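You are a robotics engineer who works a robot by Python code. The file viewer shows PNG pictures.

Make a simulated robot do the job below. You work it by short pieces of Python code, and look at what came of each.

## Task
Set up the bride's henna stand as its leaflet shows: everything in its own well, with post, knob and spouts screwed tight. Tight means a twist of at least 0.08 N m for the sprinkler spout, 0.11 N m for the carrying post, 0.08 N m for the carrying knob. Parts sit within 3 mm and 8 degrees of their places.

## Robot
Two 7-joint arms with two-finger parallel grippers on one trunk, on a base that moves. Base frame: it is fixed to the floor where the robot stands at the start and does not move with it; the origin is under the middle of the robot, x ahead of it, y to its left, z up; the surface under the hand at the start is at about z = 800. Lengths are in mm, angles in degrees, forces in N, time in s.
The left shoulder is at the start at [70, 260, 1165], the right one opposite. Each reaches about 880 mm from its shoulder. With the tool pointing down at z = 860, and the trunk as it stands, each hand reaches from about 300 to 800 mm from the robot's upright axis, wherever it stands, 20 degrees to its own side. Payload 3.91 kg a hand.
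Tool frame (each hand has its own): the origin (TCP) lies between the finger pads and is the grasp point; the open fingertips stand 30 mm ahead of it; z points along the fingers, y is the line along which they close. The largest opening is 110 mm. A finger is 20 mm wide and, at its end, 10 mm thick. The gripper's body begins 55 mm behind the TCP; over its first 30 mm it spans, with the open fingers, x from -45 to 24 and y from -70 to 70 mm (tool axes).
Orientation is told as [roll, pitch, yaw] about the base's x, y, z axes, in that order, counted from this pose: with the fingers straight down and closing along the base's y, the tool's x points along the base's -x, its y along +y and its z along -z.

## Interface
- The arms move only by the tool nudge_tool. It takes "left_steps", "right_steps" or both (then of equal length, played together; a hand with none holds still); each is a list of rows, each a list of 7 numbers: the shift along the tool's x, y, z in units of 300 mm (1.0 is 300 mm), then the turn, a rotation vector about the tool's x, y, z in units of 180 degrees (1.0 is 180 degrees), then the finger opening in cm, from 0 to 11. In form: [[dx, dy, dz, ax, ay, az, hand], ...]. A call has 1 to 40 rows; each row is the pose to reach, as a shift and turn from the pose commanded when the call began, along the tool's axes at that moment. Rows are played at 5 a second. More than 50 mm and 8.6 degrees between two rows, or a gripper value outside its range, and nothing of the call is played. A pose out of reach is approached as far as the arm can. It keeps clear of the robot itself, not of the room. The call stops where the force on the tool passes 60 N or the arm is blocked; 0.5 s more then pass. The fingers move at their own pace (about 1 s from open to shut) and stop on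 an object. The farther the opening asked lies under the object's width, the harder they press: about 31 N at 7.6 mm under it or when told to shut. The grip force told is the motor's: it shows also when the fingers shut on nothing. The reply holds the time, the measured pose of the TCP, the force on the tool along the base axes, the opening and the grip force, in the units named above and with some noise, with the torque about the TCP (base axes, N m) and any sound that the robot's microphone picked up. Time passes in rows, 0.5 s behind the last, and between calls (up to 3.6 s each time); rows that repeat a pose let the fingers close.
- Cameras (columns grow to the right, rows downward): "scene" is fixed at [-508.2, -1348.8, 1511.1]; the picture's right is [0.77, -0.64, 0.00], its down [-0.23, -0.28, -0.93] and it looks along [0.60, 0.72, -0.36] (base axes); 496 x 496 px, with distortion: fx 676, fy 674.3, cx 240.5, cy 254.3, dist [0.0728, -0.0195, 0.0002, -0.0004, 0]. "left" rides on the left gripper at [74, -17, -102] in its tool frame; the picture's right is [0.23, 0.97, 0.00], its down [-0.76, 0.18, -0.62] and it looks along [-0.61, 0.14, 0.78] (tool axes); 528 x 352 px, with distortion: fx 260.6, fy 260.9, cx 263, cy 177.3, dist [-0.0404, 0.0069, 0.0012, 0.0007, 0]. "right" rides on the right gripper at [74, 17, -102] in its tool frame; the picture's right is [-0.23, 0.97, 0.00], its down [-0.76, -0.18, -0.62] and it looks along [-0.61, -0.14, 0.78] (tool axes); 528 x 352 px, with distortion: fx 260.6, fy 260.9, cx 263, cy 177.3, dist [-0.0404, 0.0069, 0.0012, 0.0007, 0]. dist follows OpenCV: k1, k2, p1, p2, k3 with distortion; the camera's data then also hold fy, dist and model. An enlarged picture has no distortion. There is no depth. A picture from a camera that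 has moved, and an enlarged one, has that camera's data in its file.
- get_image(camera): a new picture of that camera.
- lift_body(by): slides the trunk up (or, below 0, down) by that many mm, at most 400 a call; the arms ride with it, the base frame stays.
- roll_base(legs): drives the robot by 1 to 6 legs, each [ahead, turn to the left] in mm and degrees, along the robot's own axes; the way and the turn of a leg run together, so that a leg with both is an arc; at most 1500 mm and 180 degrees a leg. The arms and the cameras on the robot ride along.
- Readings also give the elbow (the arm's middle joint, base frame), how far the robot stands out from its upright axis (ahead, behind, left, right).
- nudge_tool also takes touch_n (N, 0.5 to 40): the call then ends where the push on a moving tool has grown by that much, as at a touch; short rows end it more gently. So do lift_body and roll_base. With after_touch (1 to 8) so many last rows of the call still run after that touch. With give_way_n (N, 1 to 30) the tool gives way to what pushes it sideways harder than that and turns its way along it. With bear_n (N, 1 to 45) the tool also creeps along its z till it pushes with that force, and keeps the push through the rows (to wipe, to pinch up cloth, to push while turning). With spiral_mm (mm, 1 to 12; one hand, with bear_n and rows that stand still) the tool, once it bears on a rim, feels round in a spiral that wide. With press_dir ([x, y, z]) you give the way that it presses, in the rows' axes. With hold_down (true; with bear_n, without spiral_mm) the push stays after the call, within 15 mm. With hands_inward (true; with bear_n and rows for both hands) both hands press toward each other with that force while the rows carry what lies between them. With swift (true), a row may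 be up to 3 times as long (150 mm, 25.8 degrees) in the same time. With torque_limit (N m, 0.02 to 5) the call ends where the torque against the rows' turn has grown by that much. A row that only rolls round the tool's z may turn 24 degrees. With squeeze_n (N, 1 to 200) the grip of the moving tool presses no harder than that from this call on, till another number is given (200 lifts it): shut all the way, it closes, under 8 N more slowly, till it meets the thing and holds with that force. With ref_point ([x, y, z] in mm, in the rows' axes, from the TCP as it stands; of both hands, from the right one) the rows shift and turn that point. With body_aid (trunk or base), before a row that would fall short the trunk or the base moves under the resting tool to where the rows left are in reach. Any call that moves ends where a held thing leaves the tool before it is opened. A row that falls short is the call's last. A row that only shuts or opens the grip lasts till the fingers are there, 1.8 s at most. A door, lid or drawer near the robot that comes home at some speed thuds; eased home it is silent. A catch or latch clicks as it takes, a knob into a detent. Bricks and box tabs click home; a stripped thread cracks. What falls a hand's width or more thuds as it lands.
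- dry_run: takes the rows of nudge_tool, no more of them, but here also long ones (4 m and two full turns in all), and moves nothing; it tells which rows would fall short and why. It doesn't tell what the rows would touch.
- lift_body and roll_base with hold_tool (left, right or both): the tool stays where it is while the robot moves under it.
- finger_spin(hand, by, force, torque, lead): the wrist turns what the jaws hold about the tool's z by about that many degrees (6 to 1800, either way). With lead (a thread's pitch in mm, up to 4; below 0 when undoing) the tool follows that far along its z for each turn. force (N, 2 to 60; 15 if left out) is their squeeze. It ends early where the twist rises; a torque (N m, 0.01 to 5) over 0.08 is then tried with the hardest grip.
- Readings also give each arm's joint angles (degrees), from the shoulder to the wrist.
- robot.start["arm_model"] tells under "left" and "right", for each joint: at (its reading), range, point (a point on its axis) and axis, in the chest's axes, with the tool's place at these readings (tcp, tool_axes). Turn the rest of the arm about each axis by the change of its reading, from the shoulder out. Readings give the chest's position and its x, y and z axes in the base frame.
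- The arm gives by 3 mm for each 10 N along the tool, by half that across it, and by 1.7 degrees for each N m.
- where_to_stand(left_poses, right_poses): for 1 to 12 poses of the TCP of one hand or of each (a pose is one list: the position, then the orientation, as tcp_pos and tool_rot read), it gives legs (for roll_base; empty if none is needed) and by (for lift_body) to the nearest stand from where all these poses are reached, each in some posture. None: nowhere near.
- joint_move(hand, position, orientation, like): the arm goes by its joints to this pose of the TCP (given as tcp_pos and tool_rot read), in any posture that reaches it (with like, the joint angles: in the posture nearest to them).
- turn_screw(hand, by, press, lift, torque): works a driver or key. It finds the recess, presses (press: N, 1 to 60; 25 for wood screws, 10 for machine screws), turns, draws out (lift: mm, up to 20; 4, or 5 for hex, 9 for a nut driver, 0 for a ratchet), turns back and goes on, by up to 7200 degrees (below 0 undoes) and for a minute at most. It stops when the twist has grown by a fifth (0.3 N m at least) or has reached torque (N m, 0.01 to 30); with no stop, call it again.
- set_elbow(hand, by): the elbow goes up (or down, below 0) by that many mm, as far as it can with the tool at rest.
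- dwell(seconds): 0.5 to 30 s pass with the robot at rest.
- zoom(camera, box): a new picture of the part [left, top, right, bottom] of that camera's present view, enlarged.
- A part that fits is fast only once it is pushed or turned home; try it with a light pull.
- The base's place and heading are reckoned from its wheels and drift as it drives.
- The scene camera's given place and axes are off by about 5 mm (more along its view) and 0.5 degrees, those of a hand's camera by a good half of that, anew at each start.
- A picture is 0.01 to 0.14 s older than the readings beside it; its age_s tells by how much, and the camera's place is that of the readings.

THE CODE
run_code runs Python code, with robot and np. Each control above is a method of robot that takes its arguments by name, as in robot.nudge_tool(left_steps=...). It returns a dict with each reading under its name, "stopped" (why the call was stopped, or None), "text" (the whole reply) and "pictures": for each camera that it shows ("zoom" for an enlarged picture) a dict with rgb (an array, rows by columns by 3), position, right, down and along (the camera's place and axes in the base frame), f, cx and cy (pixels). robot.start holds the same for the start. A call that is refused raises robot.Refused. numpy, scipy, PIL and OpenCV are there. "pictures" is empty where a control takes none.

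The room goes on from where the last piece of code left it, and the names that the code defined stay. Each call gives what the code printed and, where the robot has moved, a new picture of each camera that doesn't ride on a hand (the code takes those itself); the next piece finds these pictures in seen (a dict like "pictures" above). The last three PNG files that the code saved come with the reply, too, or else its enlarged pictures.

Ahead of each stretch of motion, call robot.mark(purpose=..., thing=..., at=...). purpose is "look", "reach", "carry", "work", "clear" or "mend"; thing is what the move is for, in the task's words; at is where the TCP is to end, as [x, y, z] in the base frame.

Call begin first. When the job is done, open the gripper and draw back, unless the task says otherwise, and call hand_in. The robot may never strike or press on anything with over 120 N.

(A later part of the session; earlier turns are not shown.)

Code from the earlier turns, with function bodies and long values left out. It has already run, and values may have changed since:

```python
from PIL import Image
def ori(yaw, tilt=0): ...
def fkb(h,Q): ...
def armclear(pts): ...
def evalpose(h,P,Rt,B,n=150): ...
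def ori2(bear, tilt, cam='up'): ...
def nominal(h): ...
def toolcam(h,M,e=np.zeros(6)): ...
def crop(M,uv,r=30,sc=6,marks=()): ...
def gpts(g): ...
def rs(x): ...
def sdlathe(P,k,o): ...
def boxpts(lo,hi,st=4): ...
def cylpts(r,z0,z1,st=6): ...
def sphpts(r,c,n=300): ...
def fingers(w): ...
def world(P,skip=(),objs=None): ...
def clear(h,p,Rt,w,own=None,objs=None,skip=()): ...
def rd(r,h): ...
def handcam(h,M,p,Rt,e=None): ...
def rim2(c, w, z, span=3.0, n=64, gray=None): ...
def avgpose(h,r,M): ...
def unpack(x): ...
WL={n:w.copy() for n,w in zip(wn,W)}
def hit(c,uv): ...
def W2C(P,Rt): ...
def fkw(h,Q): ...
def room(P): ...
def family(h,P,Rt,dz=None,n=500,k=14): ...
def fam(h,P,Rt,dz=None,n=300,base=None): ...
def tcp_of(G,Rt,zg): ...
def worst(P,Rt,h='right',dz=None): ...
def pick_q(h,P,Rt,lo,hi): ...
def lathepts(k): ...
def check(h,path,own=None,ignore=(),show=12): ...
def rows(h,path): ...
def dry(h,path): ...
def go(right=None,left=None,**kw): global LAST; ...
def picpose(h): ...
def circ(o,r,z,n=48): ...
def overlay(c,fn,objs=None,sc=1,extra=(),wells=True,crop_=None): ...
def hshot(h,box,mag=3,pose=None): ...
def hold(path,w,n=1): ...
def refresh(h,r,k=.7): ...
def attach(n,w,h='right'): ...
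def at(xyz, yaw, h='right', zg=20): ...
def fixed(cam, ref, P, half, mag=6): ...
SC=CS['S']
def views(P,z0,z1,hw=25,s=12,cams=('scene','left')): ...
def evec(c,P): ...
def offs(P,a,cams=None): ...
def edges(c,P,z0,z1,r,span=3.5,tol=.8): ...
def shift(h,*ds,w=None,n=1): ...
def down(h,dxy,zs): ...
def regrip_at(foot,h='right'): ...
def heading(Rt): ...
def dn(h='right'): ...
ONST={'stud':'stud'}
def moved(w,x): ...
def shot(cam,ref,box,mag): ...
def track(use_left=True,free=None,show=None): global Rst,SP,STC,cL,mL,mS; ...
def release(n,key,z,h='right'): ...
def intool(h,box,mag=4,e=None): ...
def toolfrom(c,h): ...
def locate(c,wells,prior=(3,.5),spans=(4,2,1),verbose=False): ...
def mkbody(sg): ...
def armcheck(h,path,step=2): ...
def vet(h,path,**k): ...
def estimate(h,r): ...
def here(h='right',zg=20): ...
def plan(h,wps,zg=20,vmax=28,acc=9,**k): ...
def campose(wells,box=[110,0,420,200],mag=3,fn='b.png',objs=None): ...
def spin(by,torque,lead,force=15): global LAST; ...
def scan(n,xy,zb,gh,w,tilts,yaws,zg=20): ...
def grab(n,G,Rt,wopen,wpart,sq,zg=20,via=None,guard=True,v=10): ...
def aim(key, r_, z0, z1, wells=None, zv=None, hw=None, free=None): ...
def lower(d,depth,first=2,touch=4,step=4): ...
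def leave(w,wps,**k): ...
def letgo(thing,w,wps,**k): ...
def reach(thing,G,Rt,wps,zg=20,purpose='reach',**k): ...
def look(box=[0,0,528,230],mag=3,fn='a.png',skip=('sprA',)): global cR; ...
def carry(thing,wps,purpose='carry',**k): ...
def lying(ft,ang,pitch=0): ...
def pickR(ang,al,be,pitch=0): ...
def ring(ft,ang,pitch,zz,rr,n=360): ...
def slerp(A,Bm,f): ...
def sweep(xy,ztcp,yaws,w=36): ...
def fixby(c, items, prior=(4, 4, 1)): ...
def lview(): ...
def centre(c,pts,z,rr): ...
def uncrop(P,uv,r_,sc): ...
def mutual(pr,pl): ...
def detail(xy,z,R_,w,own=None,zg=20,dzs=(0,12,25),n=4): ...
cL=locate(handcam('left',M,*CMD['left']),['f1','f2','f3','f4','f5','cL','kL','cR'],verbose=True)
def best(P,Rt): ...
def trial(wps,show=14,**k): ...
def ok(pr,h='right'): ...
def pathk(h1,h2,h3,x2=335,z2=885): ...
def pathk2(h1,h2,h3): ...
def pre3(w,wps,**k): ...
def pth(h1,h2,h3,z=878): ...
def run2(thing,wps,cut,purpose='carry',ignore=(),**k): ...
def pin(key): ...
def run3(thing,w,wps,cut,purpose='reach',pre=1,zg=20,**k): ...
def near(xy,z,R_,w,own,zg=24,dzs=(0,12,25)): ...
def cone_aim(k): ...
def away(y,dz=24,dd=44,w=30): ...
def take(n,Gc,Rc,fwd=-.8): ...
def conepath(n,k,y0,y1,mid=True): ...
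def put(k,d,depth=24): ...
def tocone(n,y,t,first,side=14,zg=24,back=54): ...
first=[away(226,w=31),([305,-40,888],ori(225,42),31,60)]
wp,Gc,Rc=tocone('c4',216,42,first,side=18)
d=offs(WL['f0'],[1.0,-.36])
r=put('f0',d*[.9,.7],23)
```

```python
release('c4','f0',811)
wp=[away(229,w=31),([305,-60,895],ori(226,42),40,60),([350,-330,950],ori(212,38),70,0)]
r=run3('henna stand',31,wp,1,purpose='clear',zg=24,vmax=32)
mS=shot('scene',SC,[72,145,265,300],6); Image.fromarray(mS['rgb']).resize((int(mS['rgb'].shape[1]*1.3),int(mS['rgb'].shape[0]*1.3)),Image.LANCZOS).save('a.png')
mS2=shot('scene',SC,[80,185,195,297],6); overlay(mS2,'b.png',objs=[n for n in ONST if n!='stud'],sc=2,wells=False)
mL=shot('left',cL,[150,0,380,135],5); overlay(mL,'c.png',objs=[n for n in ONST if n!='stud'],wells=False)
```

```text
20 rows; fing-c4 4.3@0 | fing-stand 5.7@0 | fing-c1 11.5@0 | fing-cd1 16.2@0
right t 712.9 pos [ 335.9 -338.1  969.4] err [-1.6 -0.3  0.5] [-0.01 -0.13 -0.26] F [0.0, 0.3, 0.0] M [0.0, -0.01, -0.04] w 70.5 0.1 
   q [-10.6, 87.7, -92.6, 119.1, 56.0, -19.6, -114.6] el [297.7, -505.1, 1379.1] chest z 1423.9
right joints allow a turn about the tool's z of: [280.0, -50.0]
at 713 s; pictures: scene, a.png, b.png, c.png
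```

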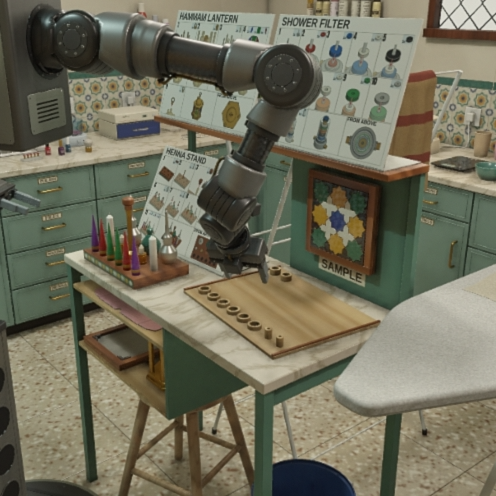

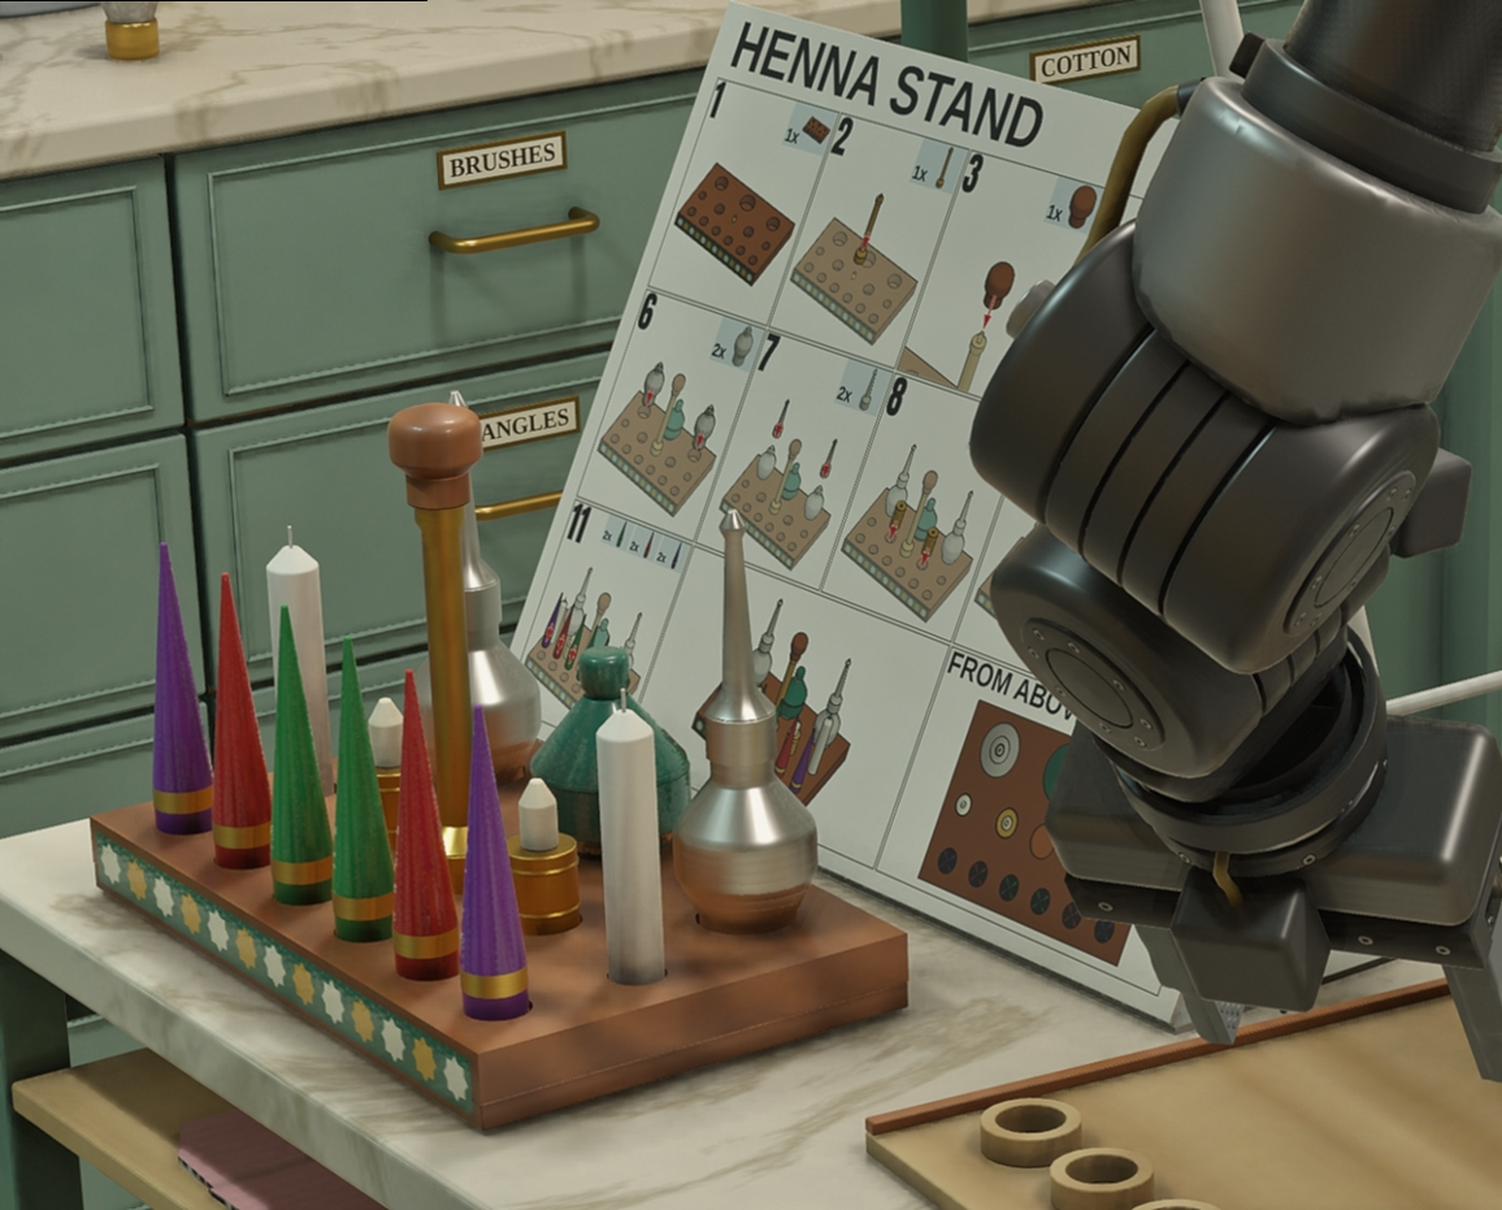

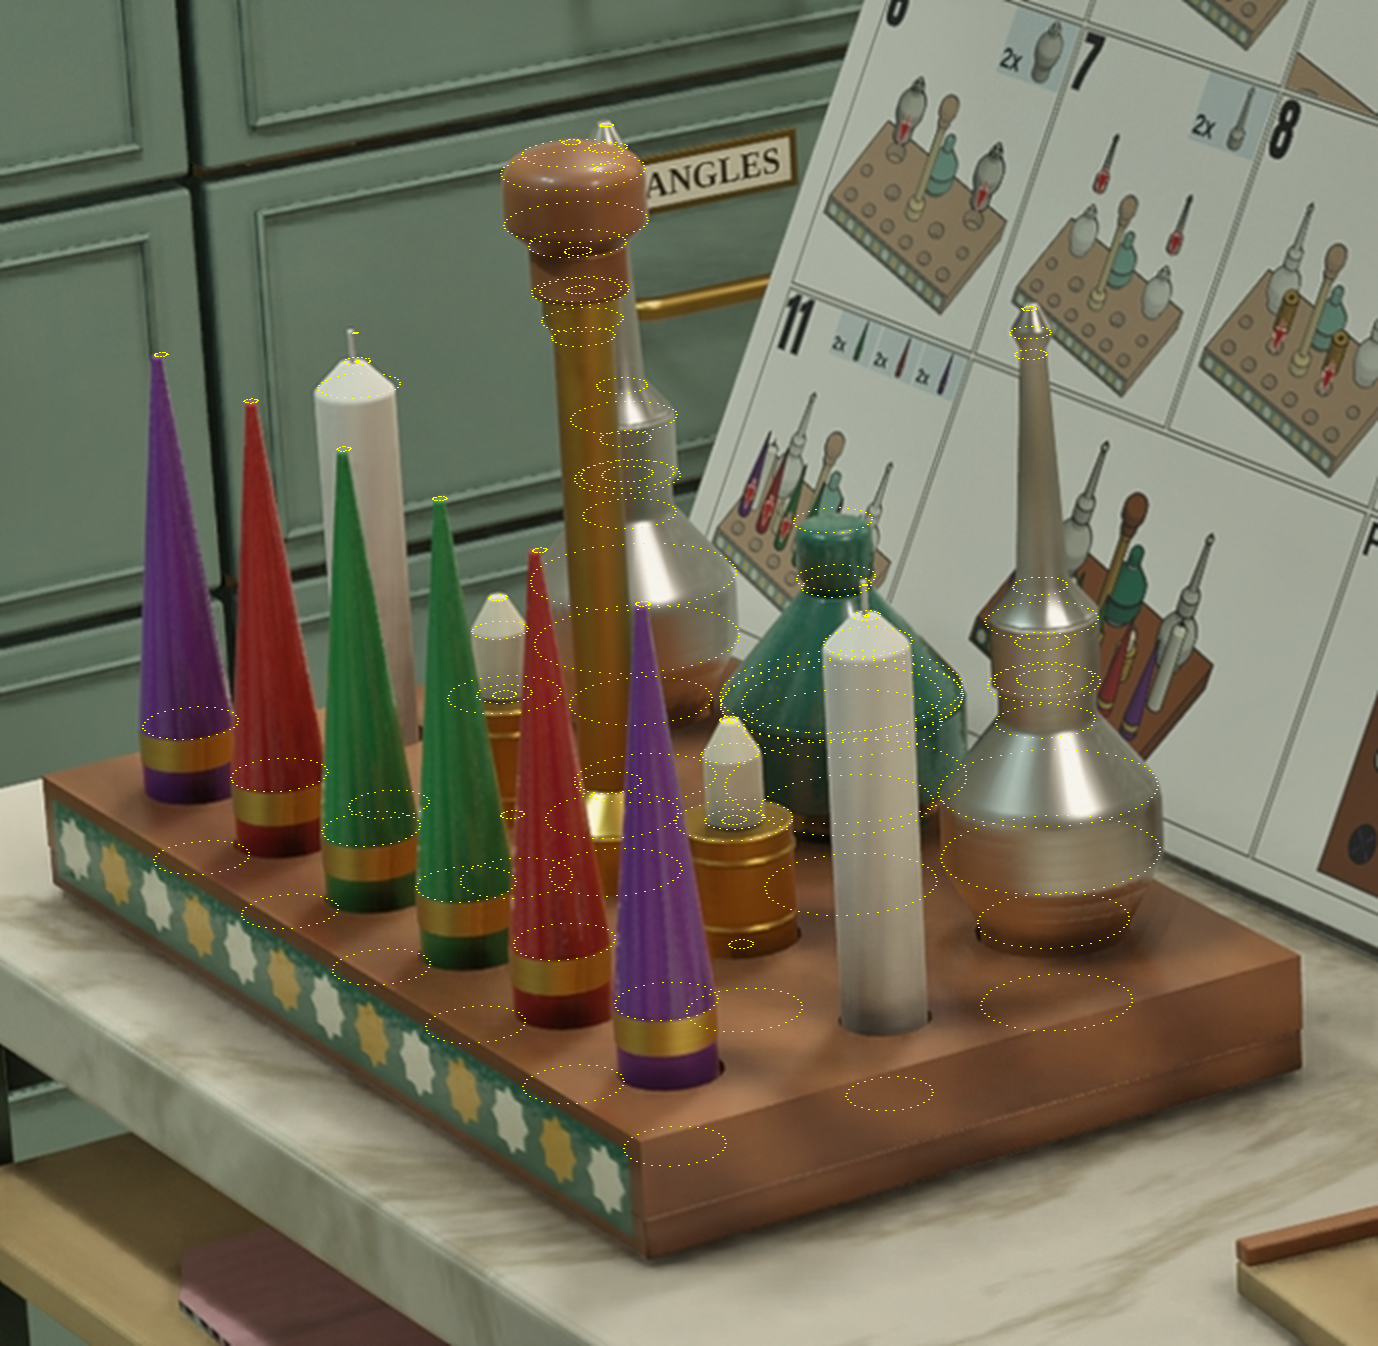

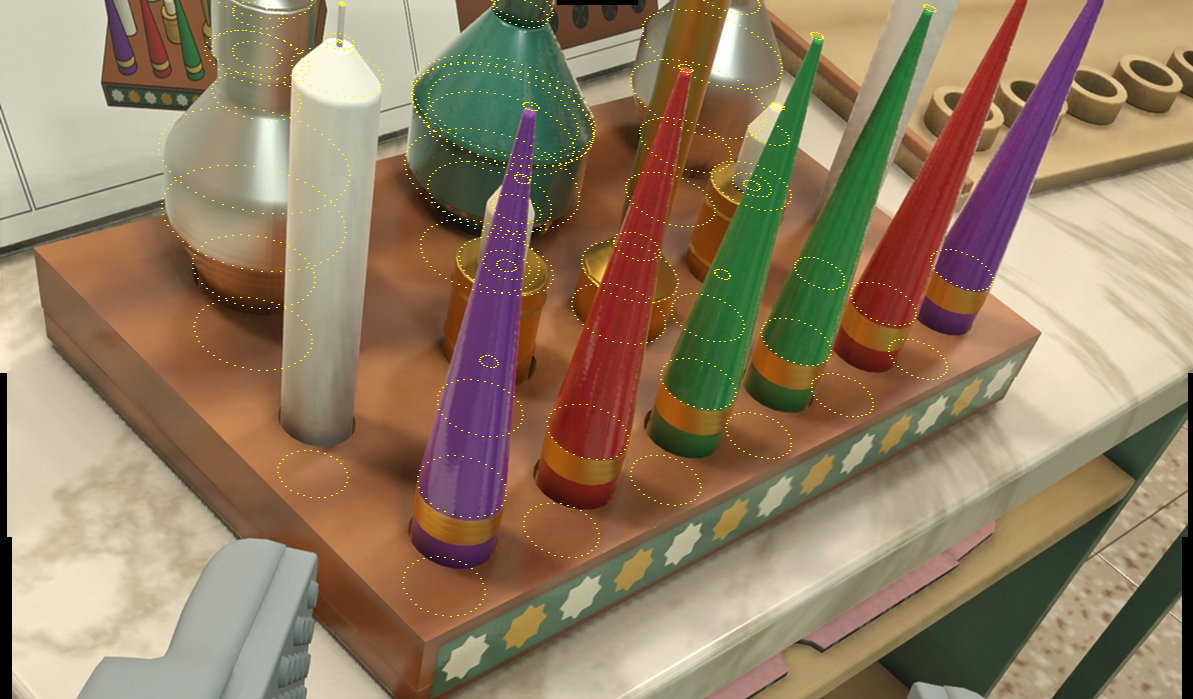

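Request:
hand_in()

```text
Handed in.
```

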